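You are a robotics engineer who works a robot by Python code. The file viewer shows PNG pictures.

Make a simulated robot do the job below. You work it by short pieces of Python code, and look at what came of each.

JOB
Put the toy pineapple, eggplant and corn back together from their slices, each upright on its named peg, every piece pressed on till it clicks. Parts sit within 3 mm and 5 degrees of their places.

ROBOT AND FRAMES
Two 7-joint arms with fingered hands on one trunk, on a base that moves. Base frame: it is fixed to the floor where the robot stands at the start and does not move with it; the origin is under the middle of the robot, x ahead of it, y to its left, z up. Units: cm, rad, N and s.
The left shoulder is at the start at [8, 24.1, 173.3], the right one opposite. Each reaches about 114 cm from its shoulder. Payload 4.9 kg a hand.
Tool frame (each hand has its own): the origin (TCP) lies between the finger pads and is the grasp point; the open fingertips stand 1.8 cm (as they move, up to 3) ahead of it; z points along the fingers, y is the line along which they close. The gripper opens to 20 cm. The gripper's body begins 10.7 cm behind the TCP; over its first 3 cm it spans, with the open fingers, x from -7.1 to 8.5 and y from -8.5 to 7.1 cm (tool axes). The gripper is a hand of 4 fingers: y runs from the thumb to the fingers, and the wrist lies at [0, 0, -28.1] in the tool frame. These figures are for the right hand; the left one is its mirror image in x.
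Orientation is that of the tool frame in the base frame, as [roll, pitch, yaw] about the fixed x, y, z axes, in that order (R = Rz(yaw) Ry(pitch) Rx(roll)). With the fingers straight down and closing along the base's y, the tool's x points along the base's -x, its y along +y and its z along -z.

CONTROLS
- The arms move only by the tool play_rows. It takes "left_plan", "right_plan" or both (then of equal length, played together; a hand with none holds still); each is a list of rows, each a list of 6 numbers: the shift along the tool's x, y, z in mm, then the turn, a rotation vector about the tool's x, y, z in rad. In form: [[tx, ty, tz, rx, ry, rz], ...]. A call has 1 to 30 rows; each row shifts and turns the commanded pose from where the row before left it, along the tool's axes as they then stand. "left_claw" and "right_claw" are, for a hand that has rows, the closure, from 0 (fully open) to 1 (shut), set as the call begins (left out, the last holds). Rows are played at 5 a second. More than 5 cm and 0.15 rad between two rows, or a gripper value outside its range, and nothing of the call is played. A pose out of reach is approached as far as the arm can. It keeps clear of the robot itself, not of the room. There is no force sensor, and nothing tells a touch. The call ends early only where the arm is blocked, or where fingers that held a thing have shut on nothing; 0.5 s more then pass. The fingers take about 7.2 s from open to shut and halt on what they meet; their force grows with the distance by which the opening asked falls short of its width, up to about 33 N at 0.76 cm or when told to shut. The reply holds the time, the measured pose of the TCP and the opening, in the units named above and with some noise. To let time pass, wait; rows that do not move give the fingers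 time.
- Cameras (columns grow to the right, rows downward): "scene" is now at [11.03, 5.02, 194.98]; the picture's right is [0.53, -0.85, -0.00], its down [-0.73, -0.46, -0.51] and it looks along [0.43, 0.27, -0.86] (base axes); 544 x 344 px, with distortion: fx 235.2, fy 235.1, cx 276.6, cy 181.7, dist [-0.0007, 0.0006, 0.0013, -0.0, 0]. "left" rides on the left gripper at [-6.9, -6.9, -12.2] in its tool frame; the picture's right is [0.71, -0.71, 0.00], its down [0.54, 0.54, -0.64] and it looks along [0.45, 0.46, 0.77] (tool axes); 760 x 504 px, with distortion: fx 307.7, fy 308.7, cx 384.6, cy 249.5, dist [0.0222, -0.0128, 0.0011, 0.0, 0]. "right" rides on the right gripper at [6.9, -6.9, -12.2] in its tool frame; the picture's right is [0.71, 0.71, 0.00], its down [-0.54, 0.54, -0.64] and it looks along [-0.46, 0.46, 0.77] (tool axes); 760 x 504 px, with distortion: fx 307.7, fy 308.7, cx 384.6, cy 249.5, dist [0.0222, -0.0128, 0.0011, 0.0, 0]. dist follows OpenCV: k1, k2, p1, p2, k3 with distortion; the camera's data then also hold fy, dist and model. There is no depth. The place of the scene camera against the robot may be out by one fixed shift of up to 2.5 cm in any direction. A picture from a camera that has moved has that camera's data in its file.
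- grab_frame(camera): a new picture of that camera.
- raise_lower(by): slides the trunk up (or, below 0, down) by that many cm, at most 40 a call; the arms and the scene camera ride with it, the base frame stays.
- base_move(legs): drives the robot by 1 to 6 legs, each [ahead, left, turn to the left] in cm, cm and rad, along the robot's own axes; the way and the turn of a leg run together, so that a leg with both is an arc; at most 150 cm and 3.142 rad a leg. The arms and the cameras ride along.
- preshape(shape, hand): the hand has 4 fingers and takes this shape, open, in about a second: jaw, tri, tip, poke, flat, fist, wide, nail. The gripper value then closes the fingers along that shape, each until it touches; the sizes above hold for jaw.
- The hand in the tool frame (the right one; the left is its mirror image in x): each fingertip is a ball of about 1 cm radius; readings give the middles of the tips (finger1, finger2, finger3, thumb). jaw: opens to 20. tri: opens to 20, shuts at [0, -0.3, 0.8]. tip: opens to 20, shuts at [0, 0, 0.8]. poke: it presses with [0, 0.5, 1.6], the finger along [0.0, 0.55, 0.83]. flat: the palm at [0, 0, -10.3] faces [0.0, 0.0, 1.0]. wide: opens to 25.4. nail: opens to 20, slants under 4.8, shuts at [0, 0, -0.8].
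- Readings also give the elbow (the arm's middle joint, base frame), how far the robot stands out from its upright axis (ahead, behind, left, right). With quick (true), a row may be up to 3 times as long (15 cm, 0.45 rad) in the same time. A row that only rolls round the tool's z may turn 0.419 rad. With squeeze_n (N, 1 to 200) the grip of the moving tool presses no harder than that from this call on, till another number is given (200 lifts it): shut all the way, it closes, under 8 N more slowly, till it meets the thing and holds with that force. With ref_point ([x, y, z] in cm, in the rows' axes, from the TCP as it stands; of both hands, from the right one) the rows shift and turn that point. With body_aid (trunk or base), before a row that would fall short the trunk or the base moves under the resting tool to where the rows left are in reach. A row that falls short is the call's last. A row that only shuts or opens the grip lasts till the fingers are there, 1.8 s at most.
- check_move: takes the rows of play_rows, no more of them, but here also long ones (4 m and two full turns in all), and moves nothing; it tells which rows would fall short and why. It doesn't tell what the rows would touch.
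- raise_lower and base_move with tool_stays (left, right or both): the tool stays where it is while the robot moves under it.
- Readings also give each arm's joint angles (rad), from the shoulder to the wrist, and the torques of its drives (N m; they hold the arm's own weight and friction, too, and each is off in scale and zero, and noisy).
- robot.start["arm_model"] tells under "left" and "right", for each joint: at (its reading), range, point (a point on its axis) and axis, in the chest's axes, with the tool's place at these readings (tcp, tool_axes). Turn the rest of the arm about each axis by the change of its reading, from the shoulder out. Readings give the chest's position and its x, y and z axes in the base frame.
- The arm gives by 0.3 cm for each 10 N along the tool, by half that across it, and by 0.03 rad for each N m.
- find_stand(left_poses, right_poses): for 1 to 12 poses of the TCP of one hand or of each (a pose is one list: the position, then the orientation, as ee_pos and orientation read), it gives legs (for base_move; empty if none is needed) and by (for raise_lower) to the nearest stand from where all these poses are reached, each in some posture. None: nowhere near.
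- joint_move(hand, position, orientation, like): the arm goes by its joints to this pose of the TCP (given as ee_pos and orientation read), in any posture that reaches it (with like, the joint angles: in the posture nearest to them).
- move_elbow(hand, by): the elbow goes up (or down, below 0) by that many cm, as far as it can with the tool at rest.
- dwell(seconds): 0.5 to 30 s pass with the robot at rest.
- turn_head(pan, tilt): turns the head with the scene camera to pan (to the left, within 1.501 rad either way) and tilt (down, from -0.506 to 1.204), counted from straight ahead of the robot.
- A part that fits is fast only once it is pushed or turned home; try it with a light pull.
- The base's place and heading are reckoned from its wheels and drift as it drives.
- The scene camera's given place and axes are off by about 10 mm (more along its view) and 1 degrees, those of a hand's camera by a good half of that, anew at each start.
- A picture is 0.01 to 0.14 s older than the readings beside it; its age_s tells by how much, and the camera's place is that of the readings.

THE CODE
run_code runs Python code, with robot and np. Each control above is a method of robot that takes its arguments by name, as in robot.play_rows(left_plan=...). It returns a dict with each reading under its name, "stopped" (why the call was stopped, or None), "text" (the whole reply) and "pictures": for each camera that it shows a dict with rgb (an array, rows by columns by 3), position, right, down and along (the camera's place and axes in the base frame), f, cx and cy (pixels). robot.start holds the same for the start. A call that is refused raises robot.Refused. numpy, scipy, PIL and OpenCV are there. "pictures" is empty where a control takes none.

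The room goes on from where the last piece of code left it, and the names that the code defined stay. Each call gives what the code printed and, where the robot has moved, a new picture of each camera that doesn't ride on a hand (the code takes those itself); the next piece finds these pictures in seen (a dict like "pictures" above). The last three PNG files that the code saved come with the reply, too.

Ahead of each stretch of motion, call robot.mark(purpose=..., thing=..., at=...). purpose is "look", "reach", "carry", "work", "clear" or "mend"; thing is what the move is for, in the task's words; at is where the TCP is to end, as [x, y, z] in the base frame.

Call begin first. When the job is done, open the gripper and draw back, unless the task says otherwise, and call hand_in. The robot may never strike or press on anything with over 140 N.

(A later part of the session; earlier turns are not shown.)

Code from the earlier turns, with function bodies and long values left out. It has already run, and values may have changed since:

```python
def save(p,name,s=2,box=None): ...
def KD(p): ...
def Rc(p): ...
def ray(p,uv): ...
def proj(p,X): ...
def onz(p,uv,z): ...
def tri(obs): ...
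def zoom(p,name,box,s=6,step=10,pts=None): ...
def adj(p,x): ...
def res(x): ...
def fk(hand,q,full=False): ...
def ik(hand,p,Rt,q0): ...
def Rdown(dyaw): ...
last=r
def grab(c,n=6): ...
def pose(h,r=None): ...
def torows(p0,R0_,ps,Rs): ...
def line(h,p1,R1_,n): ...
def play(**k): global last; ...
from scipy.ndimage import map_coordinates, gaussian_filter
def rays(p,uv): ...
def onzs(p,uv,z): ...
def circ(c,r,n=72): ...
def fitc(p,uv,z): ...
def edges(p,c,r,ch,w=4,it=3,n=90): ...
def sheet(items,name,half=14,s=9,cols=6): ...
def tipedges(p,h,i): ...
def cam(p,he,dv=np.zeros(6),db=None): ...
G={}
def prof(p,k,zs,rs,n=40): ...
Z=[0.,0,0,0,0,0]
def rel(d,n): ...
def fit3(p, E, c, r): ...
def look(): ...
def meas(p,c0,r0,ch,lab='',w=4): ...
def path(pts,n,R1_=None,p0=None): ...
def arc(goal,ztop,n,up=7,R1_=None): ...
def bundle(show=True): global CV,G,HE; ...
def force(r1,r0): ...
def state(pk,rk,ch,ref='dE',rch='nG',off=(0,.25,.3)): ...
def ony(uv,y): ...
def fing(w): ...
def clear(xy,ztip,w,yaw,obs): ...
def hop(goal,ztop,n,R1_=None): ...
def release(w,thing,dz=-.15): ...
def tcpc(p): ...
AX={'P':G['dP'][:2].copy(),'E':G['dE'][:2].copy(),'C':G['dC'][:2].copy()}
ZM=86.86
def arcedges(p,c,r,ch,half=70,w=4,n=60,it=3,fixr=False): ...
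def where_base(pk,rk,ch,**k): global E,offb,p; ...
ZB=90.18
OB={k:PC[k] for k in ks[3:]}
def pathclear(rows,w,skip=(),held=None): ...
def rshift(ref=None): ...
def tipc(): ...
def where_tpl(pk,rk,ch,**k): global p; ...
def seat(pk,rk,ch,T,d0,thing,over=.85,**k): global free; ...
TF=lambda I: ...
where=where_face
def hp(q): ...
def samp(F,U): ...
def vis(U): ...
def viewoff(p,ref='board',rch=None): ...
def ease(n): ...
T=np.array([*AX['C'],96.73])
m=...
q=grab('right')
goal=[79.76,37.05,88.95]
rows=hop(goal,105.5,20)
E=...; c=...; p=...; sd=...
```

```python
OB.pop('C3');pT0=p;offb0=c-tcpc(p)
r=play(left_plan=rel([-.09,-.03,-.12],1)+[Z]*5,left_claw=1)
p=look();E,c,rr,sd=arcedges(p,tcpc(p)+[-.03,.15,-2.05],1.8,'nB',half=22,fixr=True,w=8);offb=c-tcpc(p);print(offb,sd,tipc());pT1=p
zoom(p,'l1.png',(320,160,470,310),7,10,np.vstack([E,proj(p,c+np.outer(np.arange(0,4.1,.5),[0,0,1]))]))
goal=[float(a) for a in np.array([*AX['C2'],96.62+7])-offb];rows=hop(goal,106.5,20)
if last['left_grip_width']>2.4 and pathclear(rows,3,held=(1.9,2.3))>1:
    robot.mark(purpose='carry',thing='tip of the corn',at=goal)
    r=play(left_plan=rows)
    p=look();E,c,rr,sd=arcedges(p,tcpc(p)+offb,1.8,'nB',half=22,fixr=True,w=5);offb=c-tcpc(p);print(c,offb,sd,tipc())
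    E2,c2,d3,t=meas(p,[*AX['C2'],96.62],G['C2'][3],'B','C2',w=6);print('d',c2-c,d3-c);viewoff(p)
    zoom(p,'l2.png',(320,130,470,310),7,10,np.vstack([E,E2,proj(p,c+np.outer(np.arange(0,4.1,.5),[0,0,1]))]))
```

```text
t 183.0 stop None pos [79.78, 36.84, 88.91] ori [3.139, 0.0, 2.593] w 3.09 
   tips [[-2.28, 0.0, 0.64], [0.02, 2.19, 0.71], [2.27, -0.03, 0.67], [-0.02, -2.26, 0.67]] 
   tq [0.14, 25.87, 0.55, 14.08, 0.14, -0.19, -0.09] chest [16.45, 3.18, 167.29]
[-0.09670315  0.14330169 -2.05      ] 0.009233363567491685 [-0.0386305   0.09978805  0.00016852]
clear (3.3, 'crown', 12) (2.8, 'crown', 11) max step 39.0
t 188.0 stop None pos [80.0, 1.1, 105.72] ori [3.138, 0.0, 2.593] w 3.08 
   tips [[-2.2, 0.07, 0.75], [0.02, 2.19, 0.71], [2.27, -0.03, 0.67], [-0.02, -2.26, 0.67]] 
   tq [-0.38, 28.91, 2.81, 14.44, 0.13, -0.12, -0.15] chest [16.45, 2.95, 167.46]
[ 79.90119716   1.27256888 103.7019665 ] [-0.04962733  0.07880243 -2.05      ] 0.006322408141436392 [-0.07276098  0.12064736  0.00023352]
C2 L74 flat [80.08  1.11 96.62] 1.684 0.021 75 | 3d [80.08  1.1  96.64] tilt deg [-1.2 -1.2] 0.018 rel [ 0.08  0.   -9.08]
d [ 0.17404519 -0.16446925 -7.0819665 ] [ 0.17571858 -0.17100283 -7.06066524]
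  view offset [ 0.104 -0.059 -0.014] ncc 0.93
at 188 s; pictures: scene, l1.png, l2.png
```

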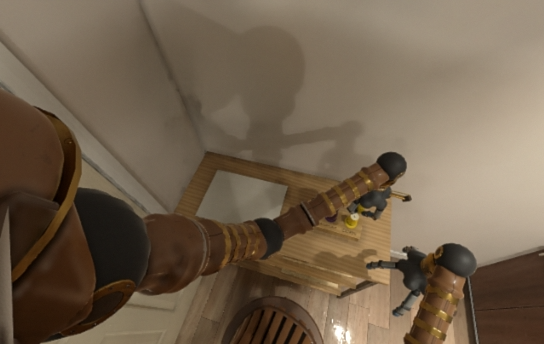

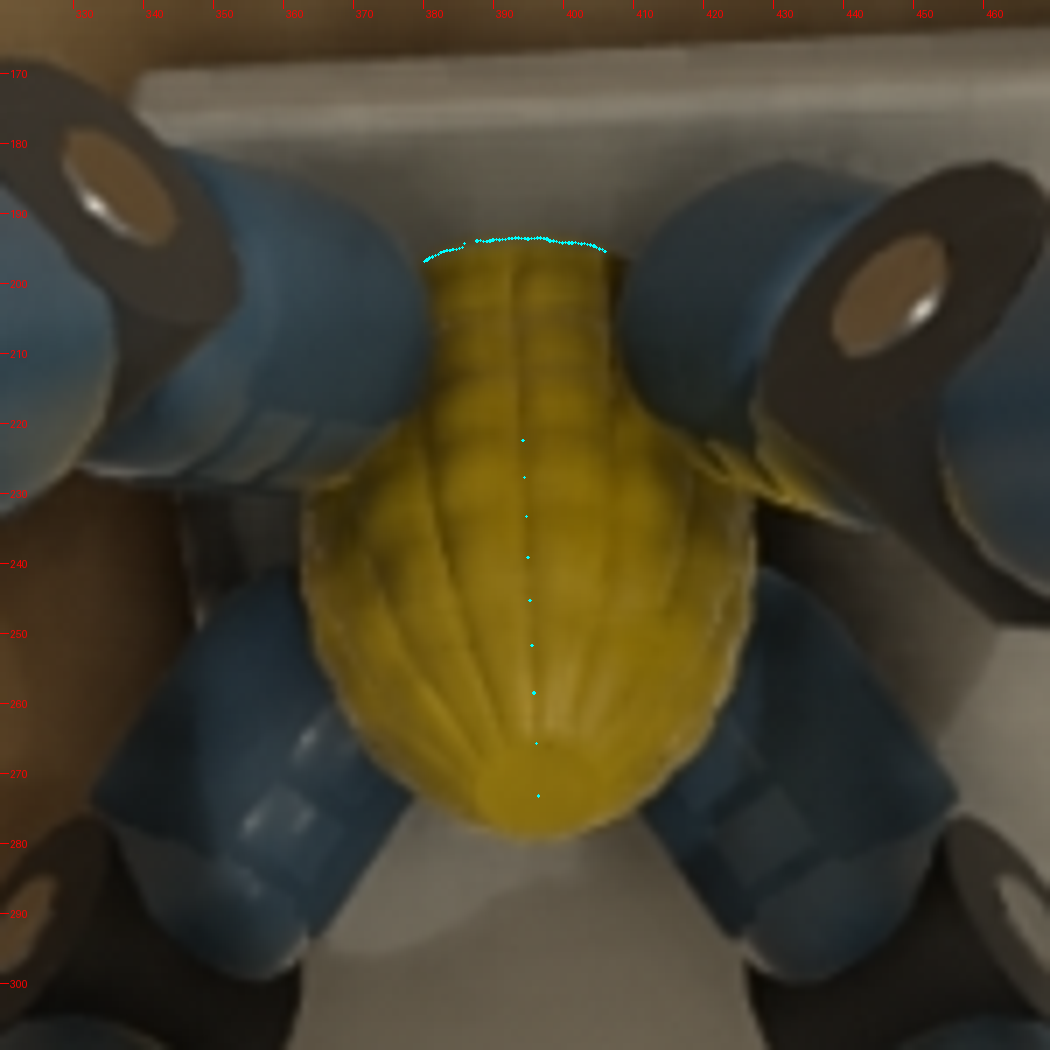

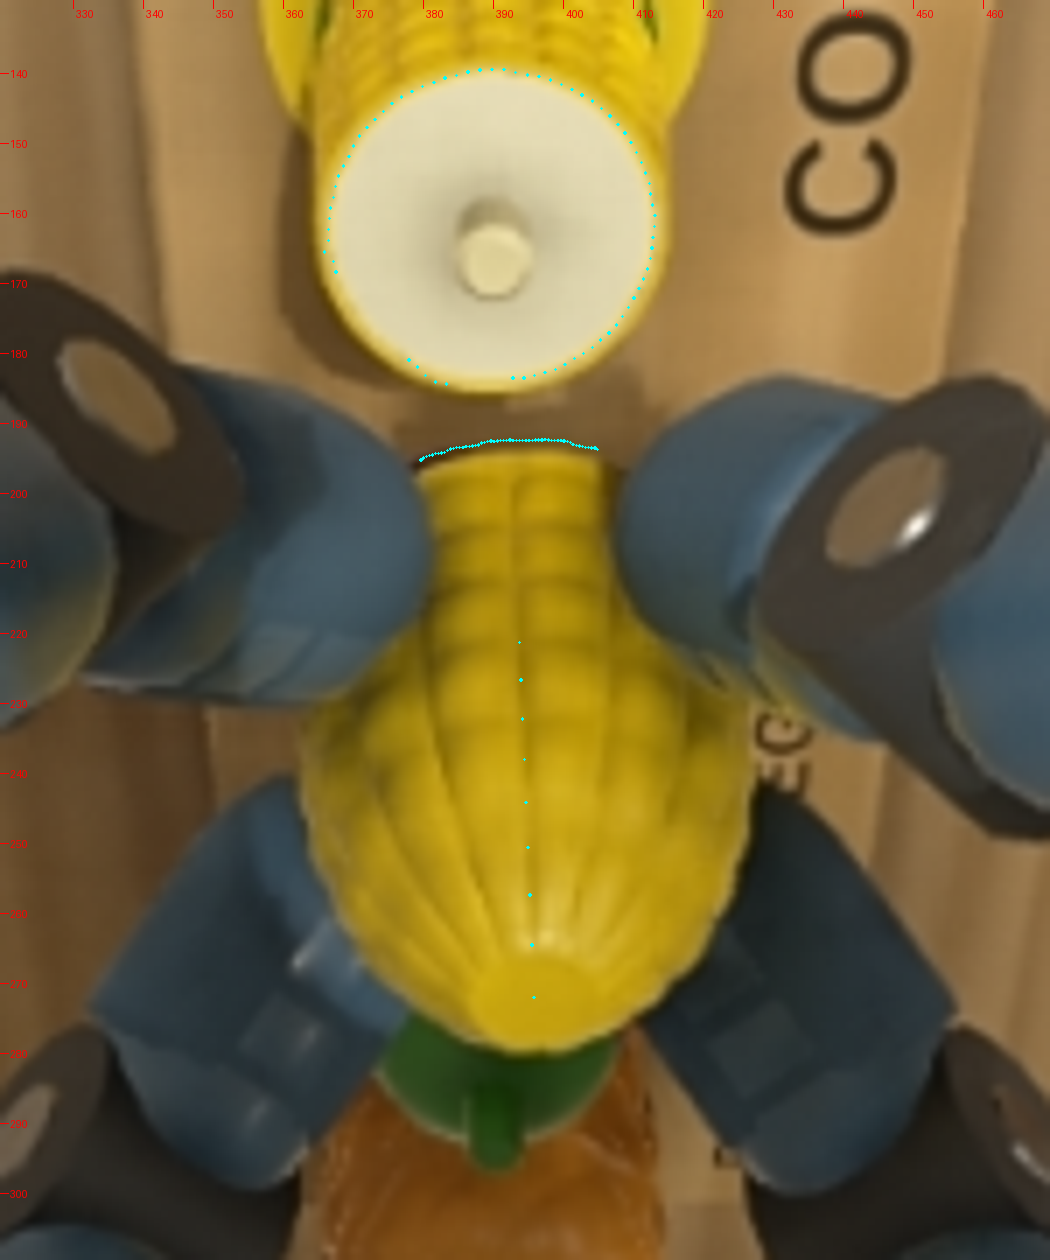

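```python
PREF=p;BOX=(376,236,414,284);TF=lambda I:(lambda Y:gaussian_filter(Y,.6)-gaussian_filter(Y,3))(np.log(I[...,0]+20));offb=np.array([-.06,.13,-2.03]);where=where_tpl
T=np.array([79.96,1.18,96.62]);f0=last
robot.mark(purpose='carry',thing='tip of the corn',at=[80.15,.95,98.7])
play(left_plan=rel([.175,-.2,-6.0],5));free=dict(last);free['left_joint torques']=(np.array(last['left_joint torques'])+f0['left_joint torques'])/2
m,t=where('C3',0,0);d=T-m;print(d)
if np.hypot(*d[:2])<.25 and -1.6<d[2]<-.75:
    play(left_plan=rel([.8*d[0],.8*d[1],-.2],1)+rel([0,0,d[2]+.2],3));m,t=where('C3',0,0);print(T-m)
    if m[2]-T[2]<.3:
        robot.mark(purpose='work',thing='tip of the corn',at=[80.15,.95,98.6])
        play(left_plan=rel([0,0,-.85],3));m,t=where('C3',0,0);print(T-m)
        if np.linalg.norm(T-m)<.2:
            play(left_plan=rel([0,0,.85+.17],4));m2,t=where('C3',0,0);print('pull moved',m2-m)
zoom(p,'l.png',(320,110,470,310),6,10)
q=grab('right');zoom(q,'r.png',(340,310,480,400),8)
```

```text
t 189.5 stop None pos [80.18, 0.9, 99.58] ori [3.138, 0.0, 2.593] w 3.08 
   tips [[-2.17, 0.11, 0.69], [0.02, 2.19, 0.71], [2.27, -0.03, 0.67], [-0.02, -2.26, 0.67]] 
   tq [1.28, 28.46, 1.71, 14.03, 0.05, 0.02, -0.05] chest [16.46, 2.94, 167.46]
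  view offset [ 0.097 -0.067 -0.02 ] ncc 0.9
  base in model frame [80.078  1.165 97.712] shift [0.01 0.21] 0.92 F [-0.4 -0.2  0.8]
[-0.11765188  0.01463915 -1.09194558]
t 190.6 stop None pos [80.0, 0.96, 98.49] ori [3.138, 0.0, 2.593] w 3.08 
   tips [[-2.17, 0.11, 0.69], [0.02, 2.19, 0.71], [2.27, -0.03, 0.67], [-0.02, -2.26, 0.67]] 
   tq [0.44, 28.54, 1.91, 13.41, 0.13, 0.02, -0.03] chest [16.49, 3.0, 167.34]
  view offset [ 0.246 -0.025  0.043] ncc 0.9
  base in model frame [79.923  1.18  96.665] shift [0.05 0.5 ] 0.93 F [-0.3  0.2  1.1]
[ 0.03680934  0.00037498 -0.0450843 ]
t 191.5 stop None pos [80.09, 1.02, 98.5] ori [3.139, 0.004, 2.594] w 3.1 
   tips [[-2.17, 0.11, 0.69], [0.16, 2.18, 0.79], [2.29, -0.02, 0.66], [-0.02, -2.26, 0.67]] 
   tq [0.4, 19.54, 1.46, 6.13, -0.07, 0.37, -0.03] chest [16.2, 3.07, 167.35]
  view offset [0.096 0.078 0.064] ncc 0.89
  base in model frame [79.979  1.145 96.586] shift [-0.18  1.25] 0.93 F [-1.9  0.3 18.6]
[-0.0188888   0.03525958  0.03364016]
t 192.4 stop None pos [80.16, 0.94, 98.6] ori [3.141, -0.002, 2.594] w 3.06 
   tips [[-2.17, 0.11, 0.69], [0.01, 2.22, 0.66], [2.34, -0.04, 0.68], [-0.02, -2.26, 0.67]] 
   tq [0.72, 29.55, 2.11, 14.16, -0.1, -0.84, 0.07] chest [16.59, 2.88, 167.21]
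  view offset [ 0.242 -0.003  0.059] ncc 0.9
  base in model frame [79.944  1.171 96.586] shift [0.07 0.42] 0.92 F [ 2.  -1.8 -3.3]
pull moved [-0.03526752  0.02620442 -0.00010768]
at 192 s; pictures: scene, l.png, r.png
```

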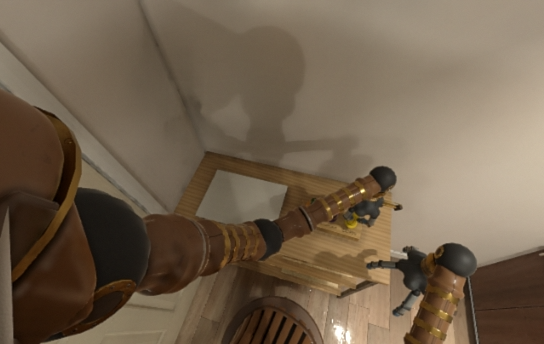

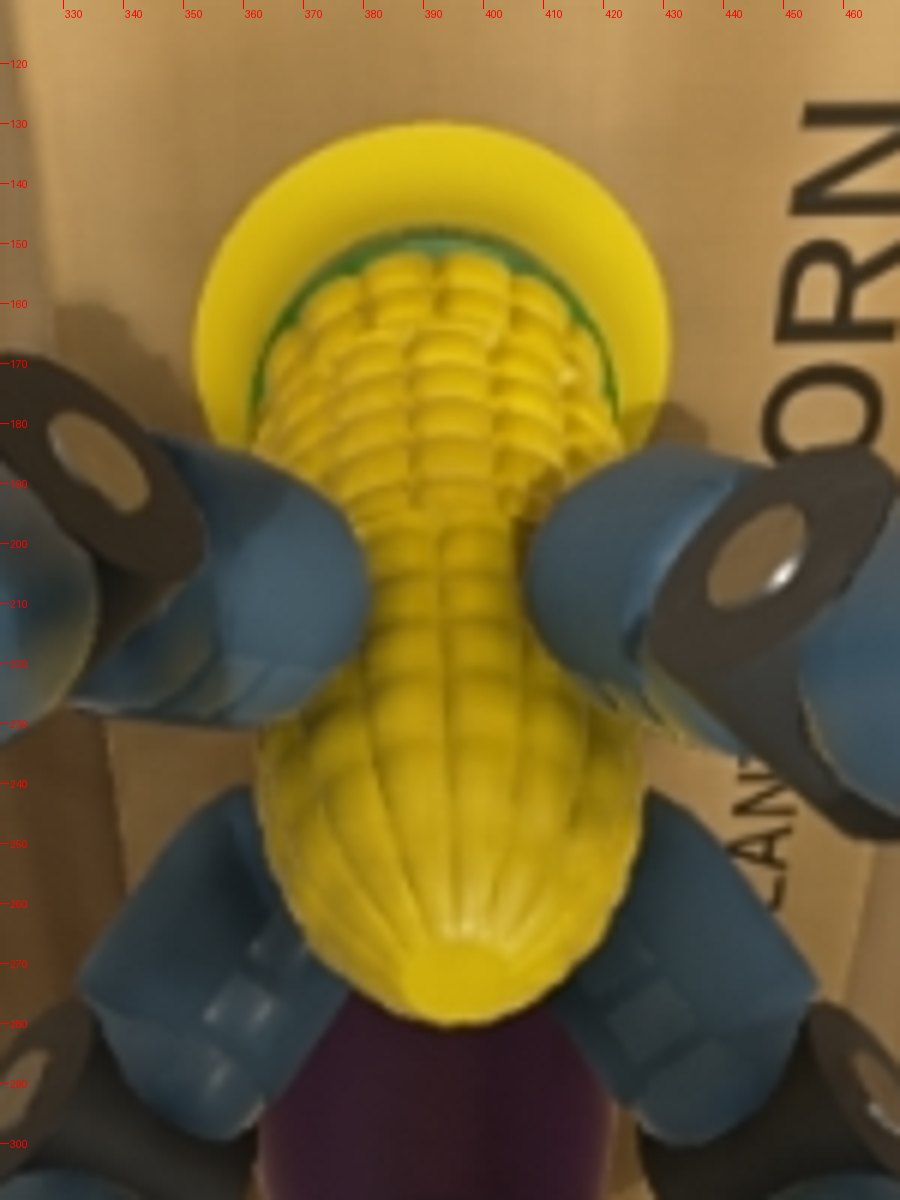

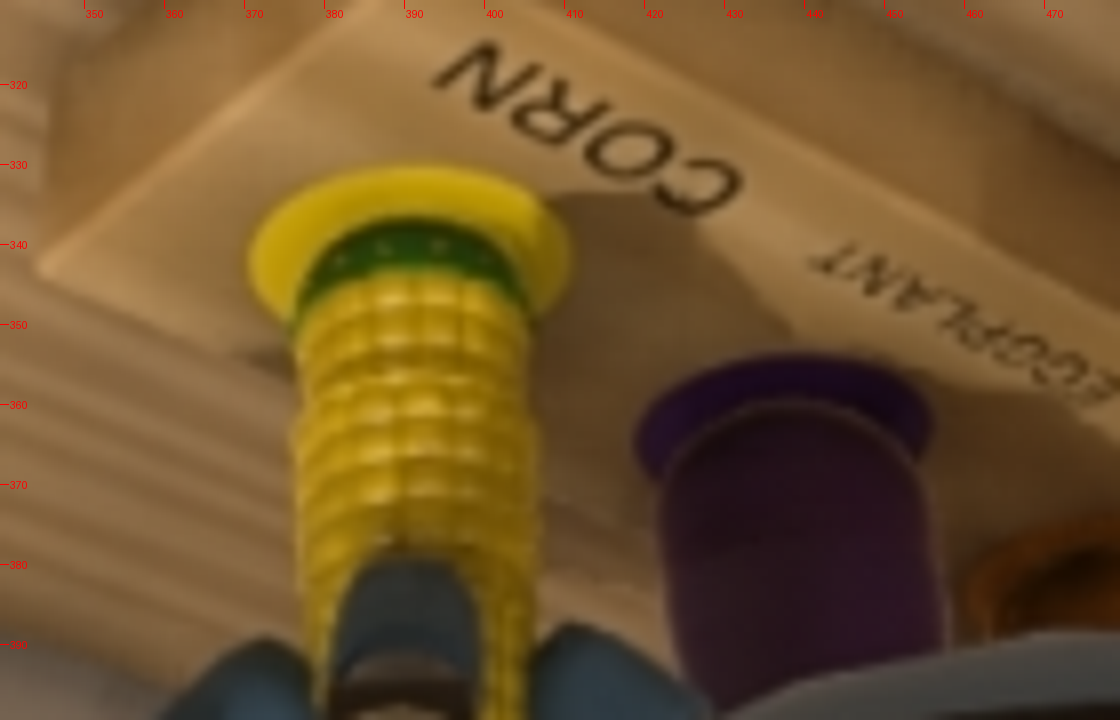

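```python
play(left_plan=rel([.02,-.02,.09],1)+[Z]);m2,t=where('C3',0,0);print('pull moved',m2-m)
zoom(p,'l.png',(320,110,470,310),5,10)
```

```text
t 192.9 stop None pos [80.12, 0.92, 98.61] ori [3.141, -0.002, 2.594] w 3.06 
   tips [[-2.22, 0.06, 0.67], [0.01, 2.22, 0.66], [2.34, -0.04, 0.68], [-0.02, -2.26, 0.67]] 
   tq [1.4, 32.3, 2.37, 15.43, -0.14, -0.21, -0.04] chest [16.61, 2.89, 167.23]
  view offset [ 0.185 -0.009  0.079] ncc 0.89
  base in model frame [79.97   1.165 96.56 ] shift [0.03 0.26] 0.93 F [-0.1 -1.1 -5.2]
pull moved [-0.00922303  0.02070557 -0.02597274]
at 193 s; pictures: scene, l.png
```

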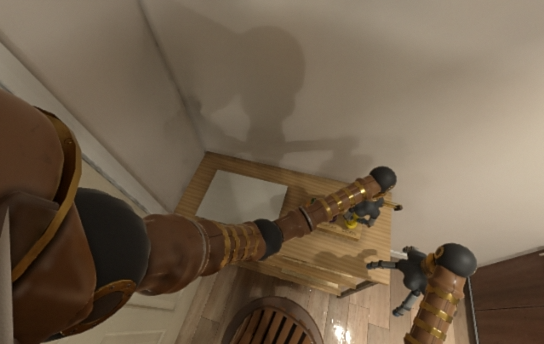

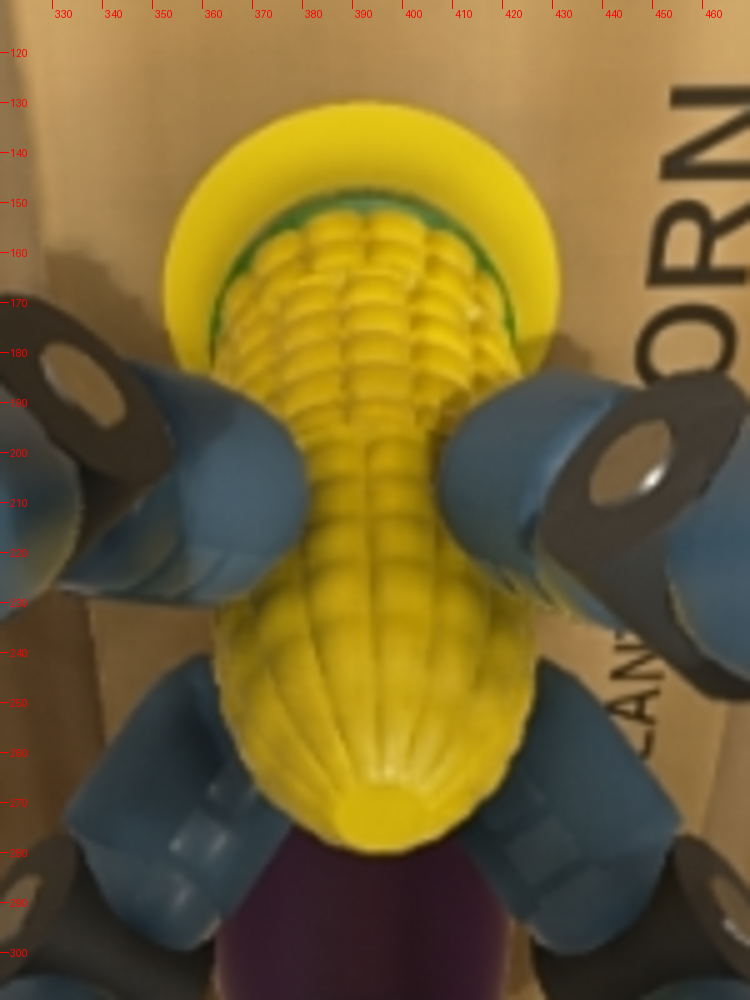

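```python
release(5.2,'tip of the corn',-.25)
P_=pose('left')[0];goal=[70.5,5,112]
rows=path([P_+[0,0,6],P_+[0,0,12],goal],20,Rdown(-55));ck=robot.check_move(left_plan=rows)['text'];print(ck)
if last['left_grip_width']>4.8 and pathclear(rows,9,skip=('corn',))>.5 and 'every row' in ck:
    robot.mark(purpose='clear',thing='tip of the corn',at=goal)
    play(left_plan=rows,left_claw=0)
    p=look()
    pts=np.vstack([proj(p,[[*AX['P'],ZB+7.2+4.4],[*AX['E'],ZB+6.6+4.5],[*AX['C'],ZB+6.45+3.9]])])
    zoom(p,'l.png',(160,60,520,340),4,50,pts)
    zoom(grab('scene'),'s.png',(180,140,400,290),6,50)
    zoom(grab('right'),'r.png',(340,290,520,400),7,50)
```

```text
t 194.0 stop None pos [80.14, 0.96, 98.56] ori [3.139, -0.002, 2.594] w 5.17 
   tips [[-3.4, 0.05, 0.8], [0.02, 3.4, 0.79], [3.46, -0.02, 0.84], [-0.01, -3.61, 0.82]] 
   tq [1.23, 29.32, 2.13, 14.7, -0.02, 0.22, -0.11] chest [16.55, 2.89, 167.24]
every row is in reach
left fingertips at the last pose, as now bent (base frame): [[72.3, 2.2, 111.2], [73.2, 6.9, 111.2], [68.4, 7.9, 111.2], [67.5, 3.0, 111.2]]
clear (3.4, 'egg3', 0) (99,) max step 16.0
t 198.5 stop None pos [70.36, 5.05, 112.04] ori [3.139, 0.0, 2.185] w 19.99 
   tips [[-11.04, -0.01, 0.83], [0.05, 11.03, 0.81], [10.97, 0.11, 0.83], [0.02, -10.92, 0.7]] 
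   tq [0.09, 18.62, 4.82, 13.28, 0.16, -0.1, 0.02] chest [16.35, 2.99, 167.28]
at 199 s; pictures: scene, l.png, s.png, r.png
```

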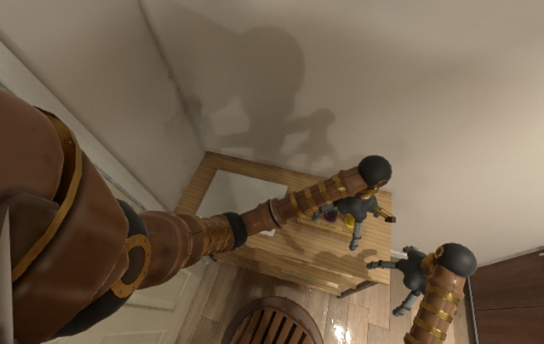

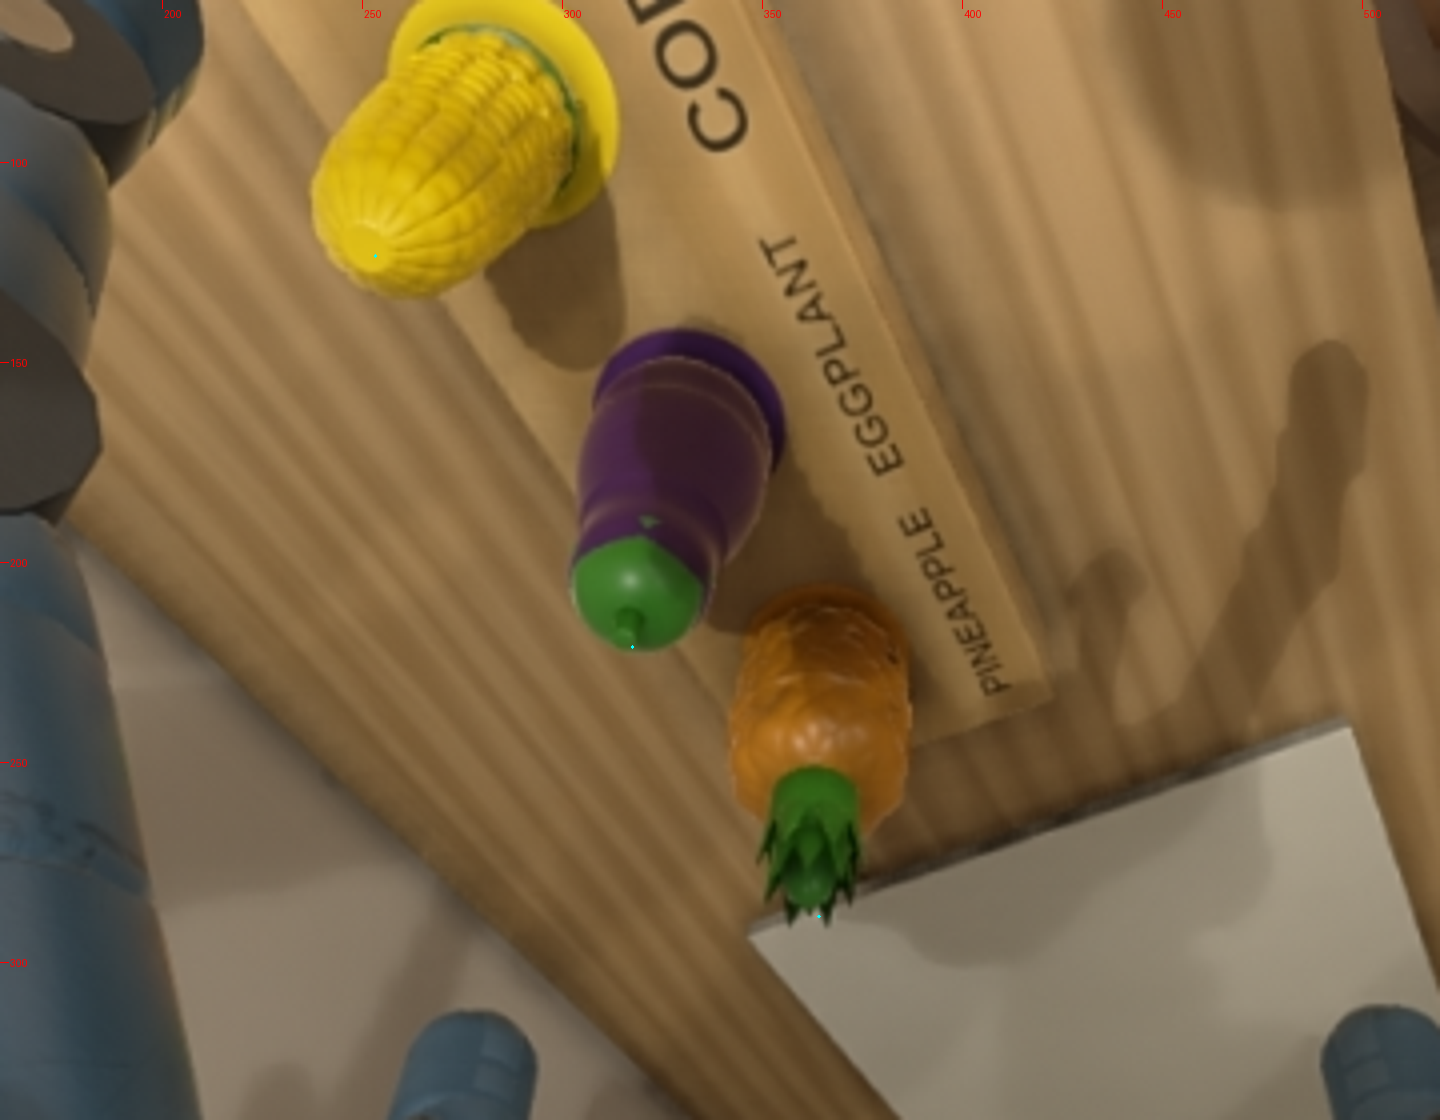

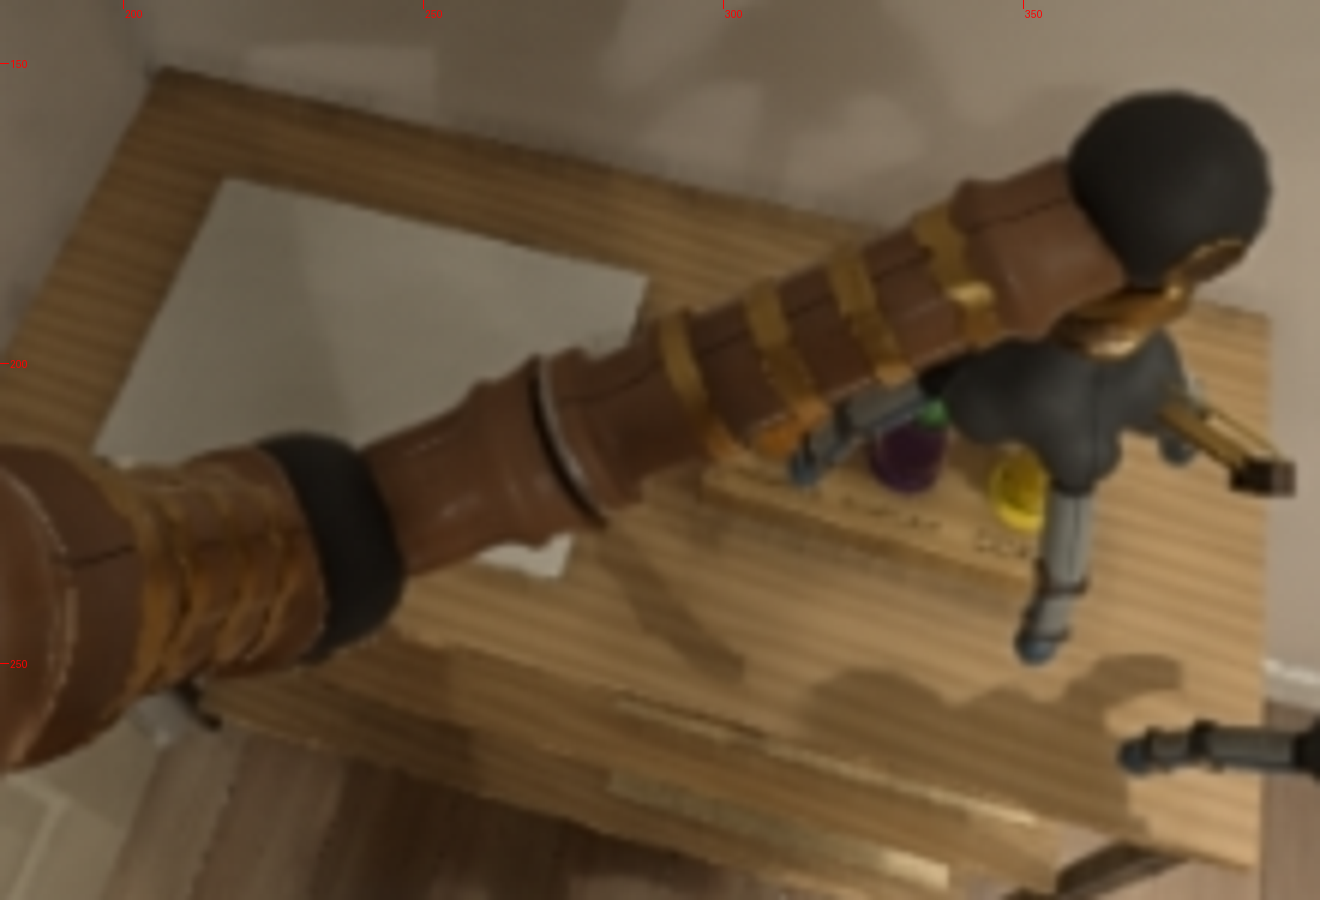

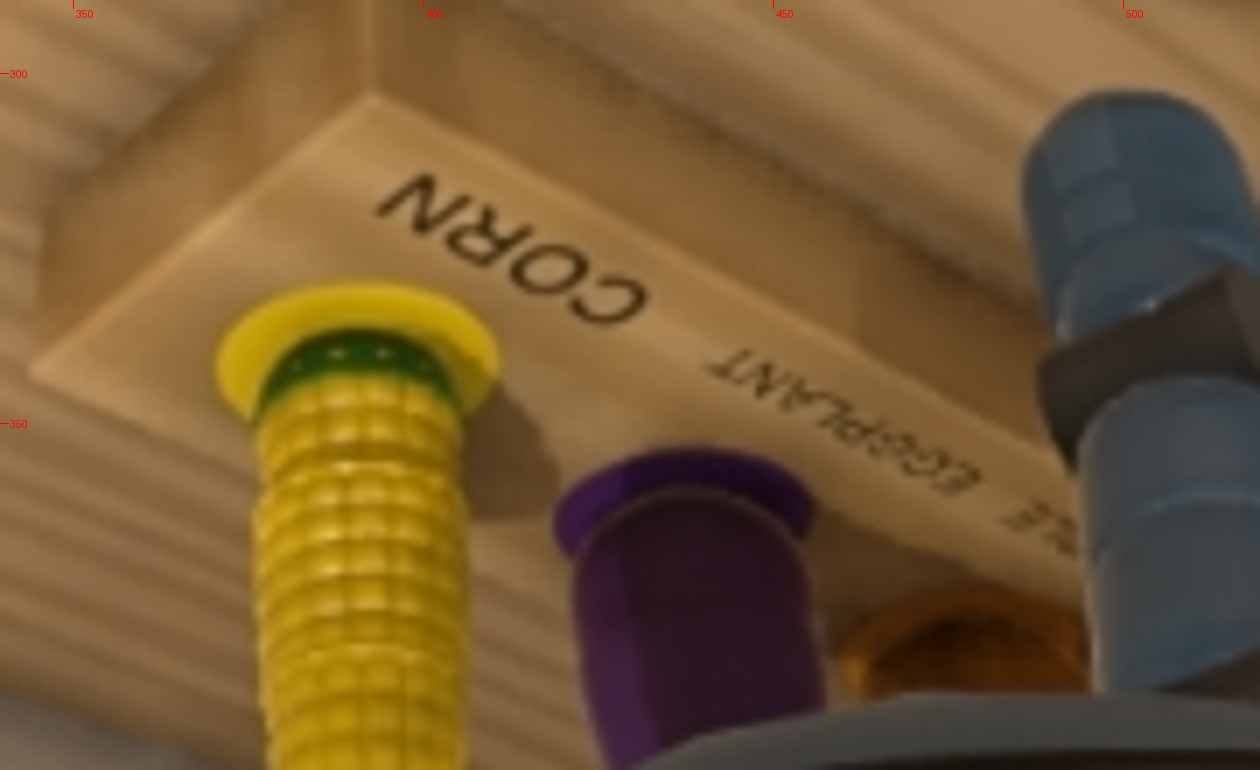

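Request:
hand_in()

```text
Handed in.
```

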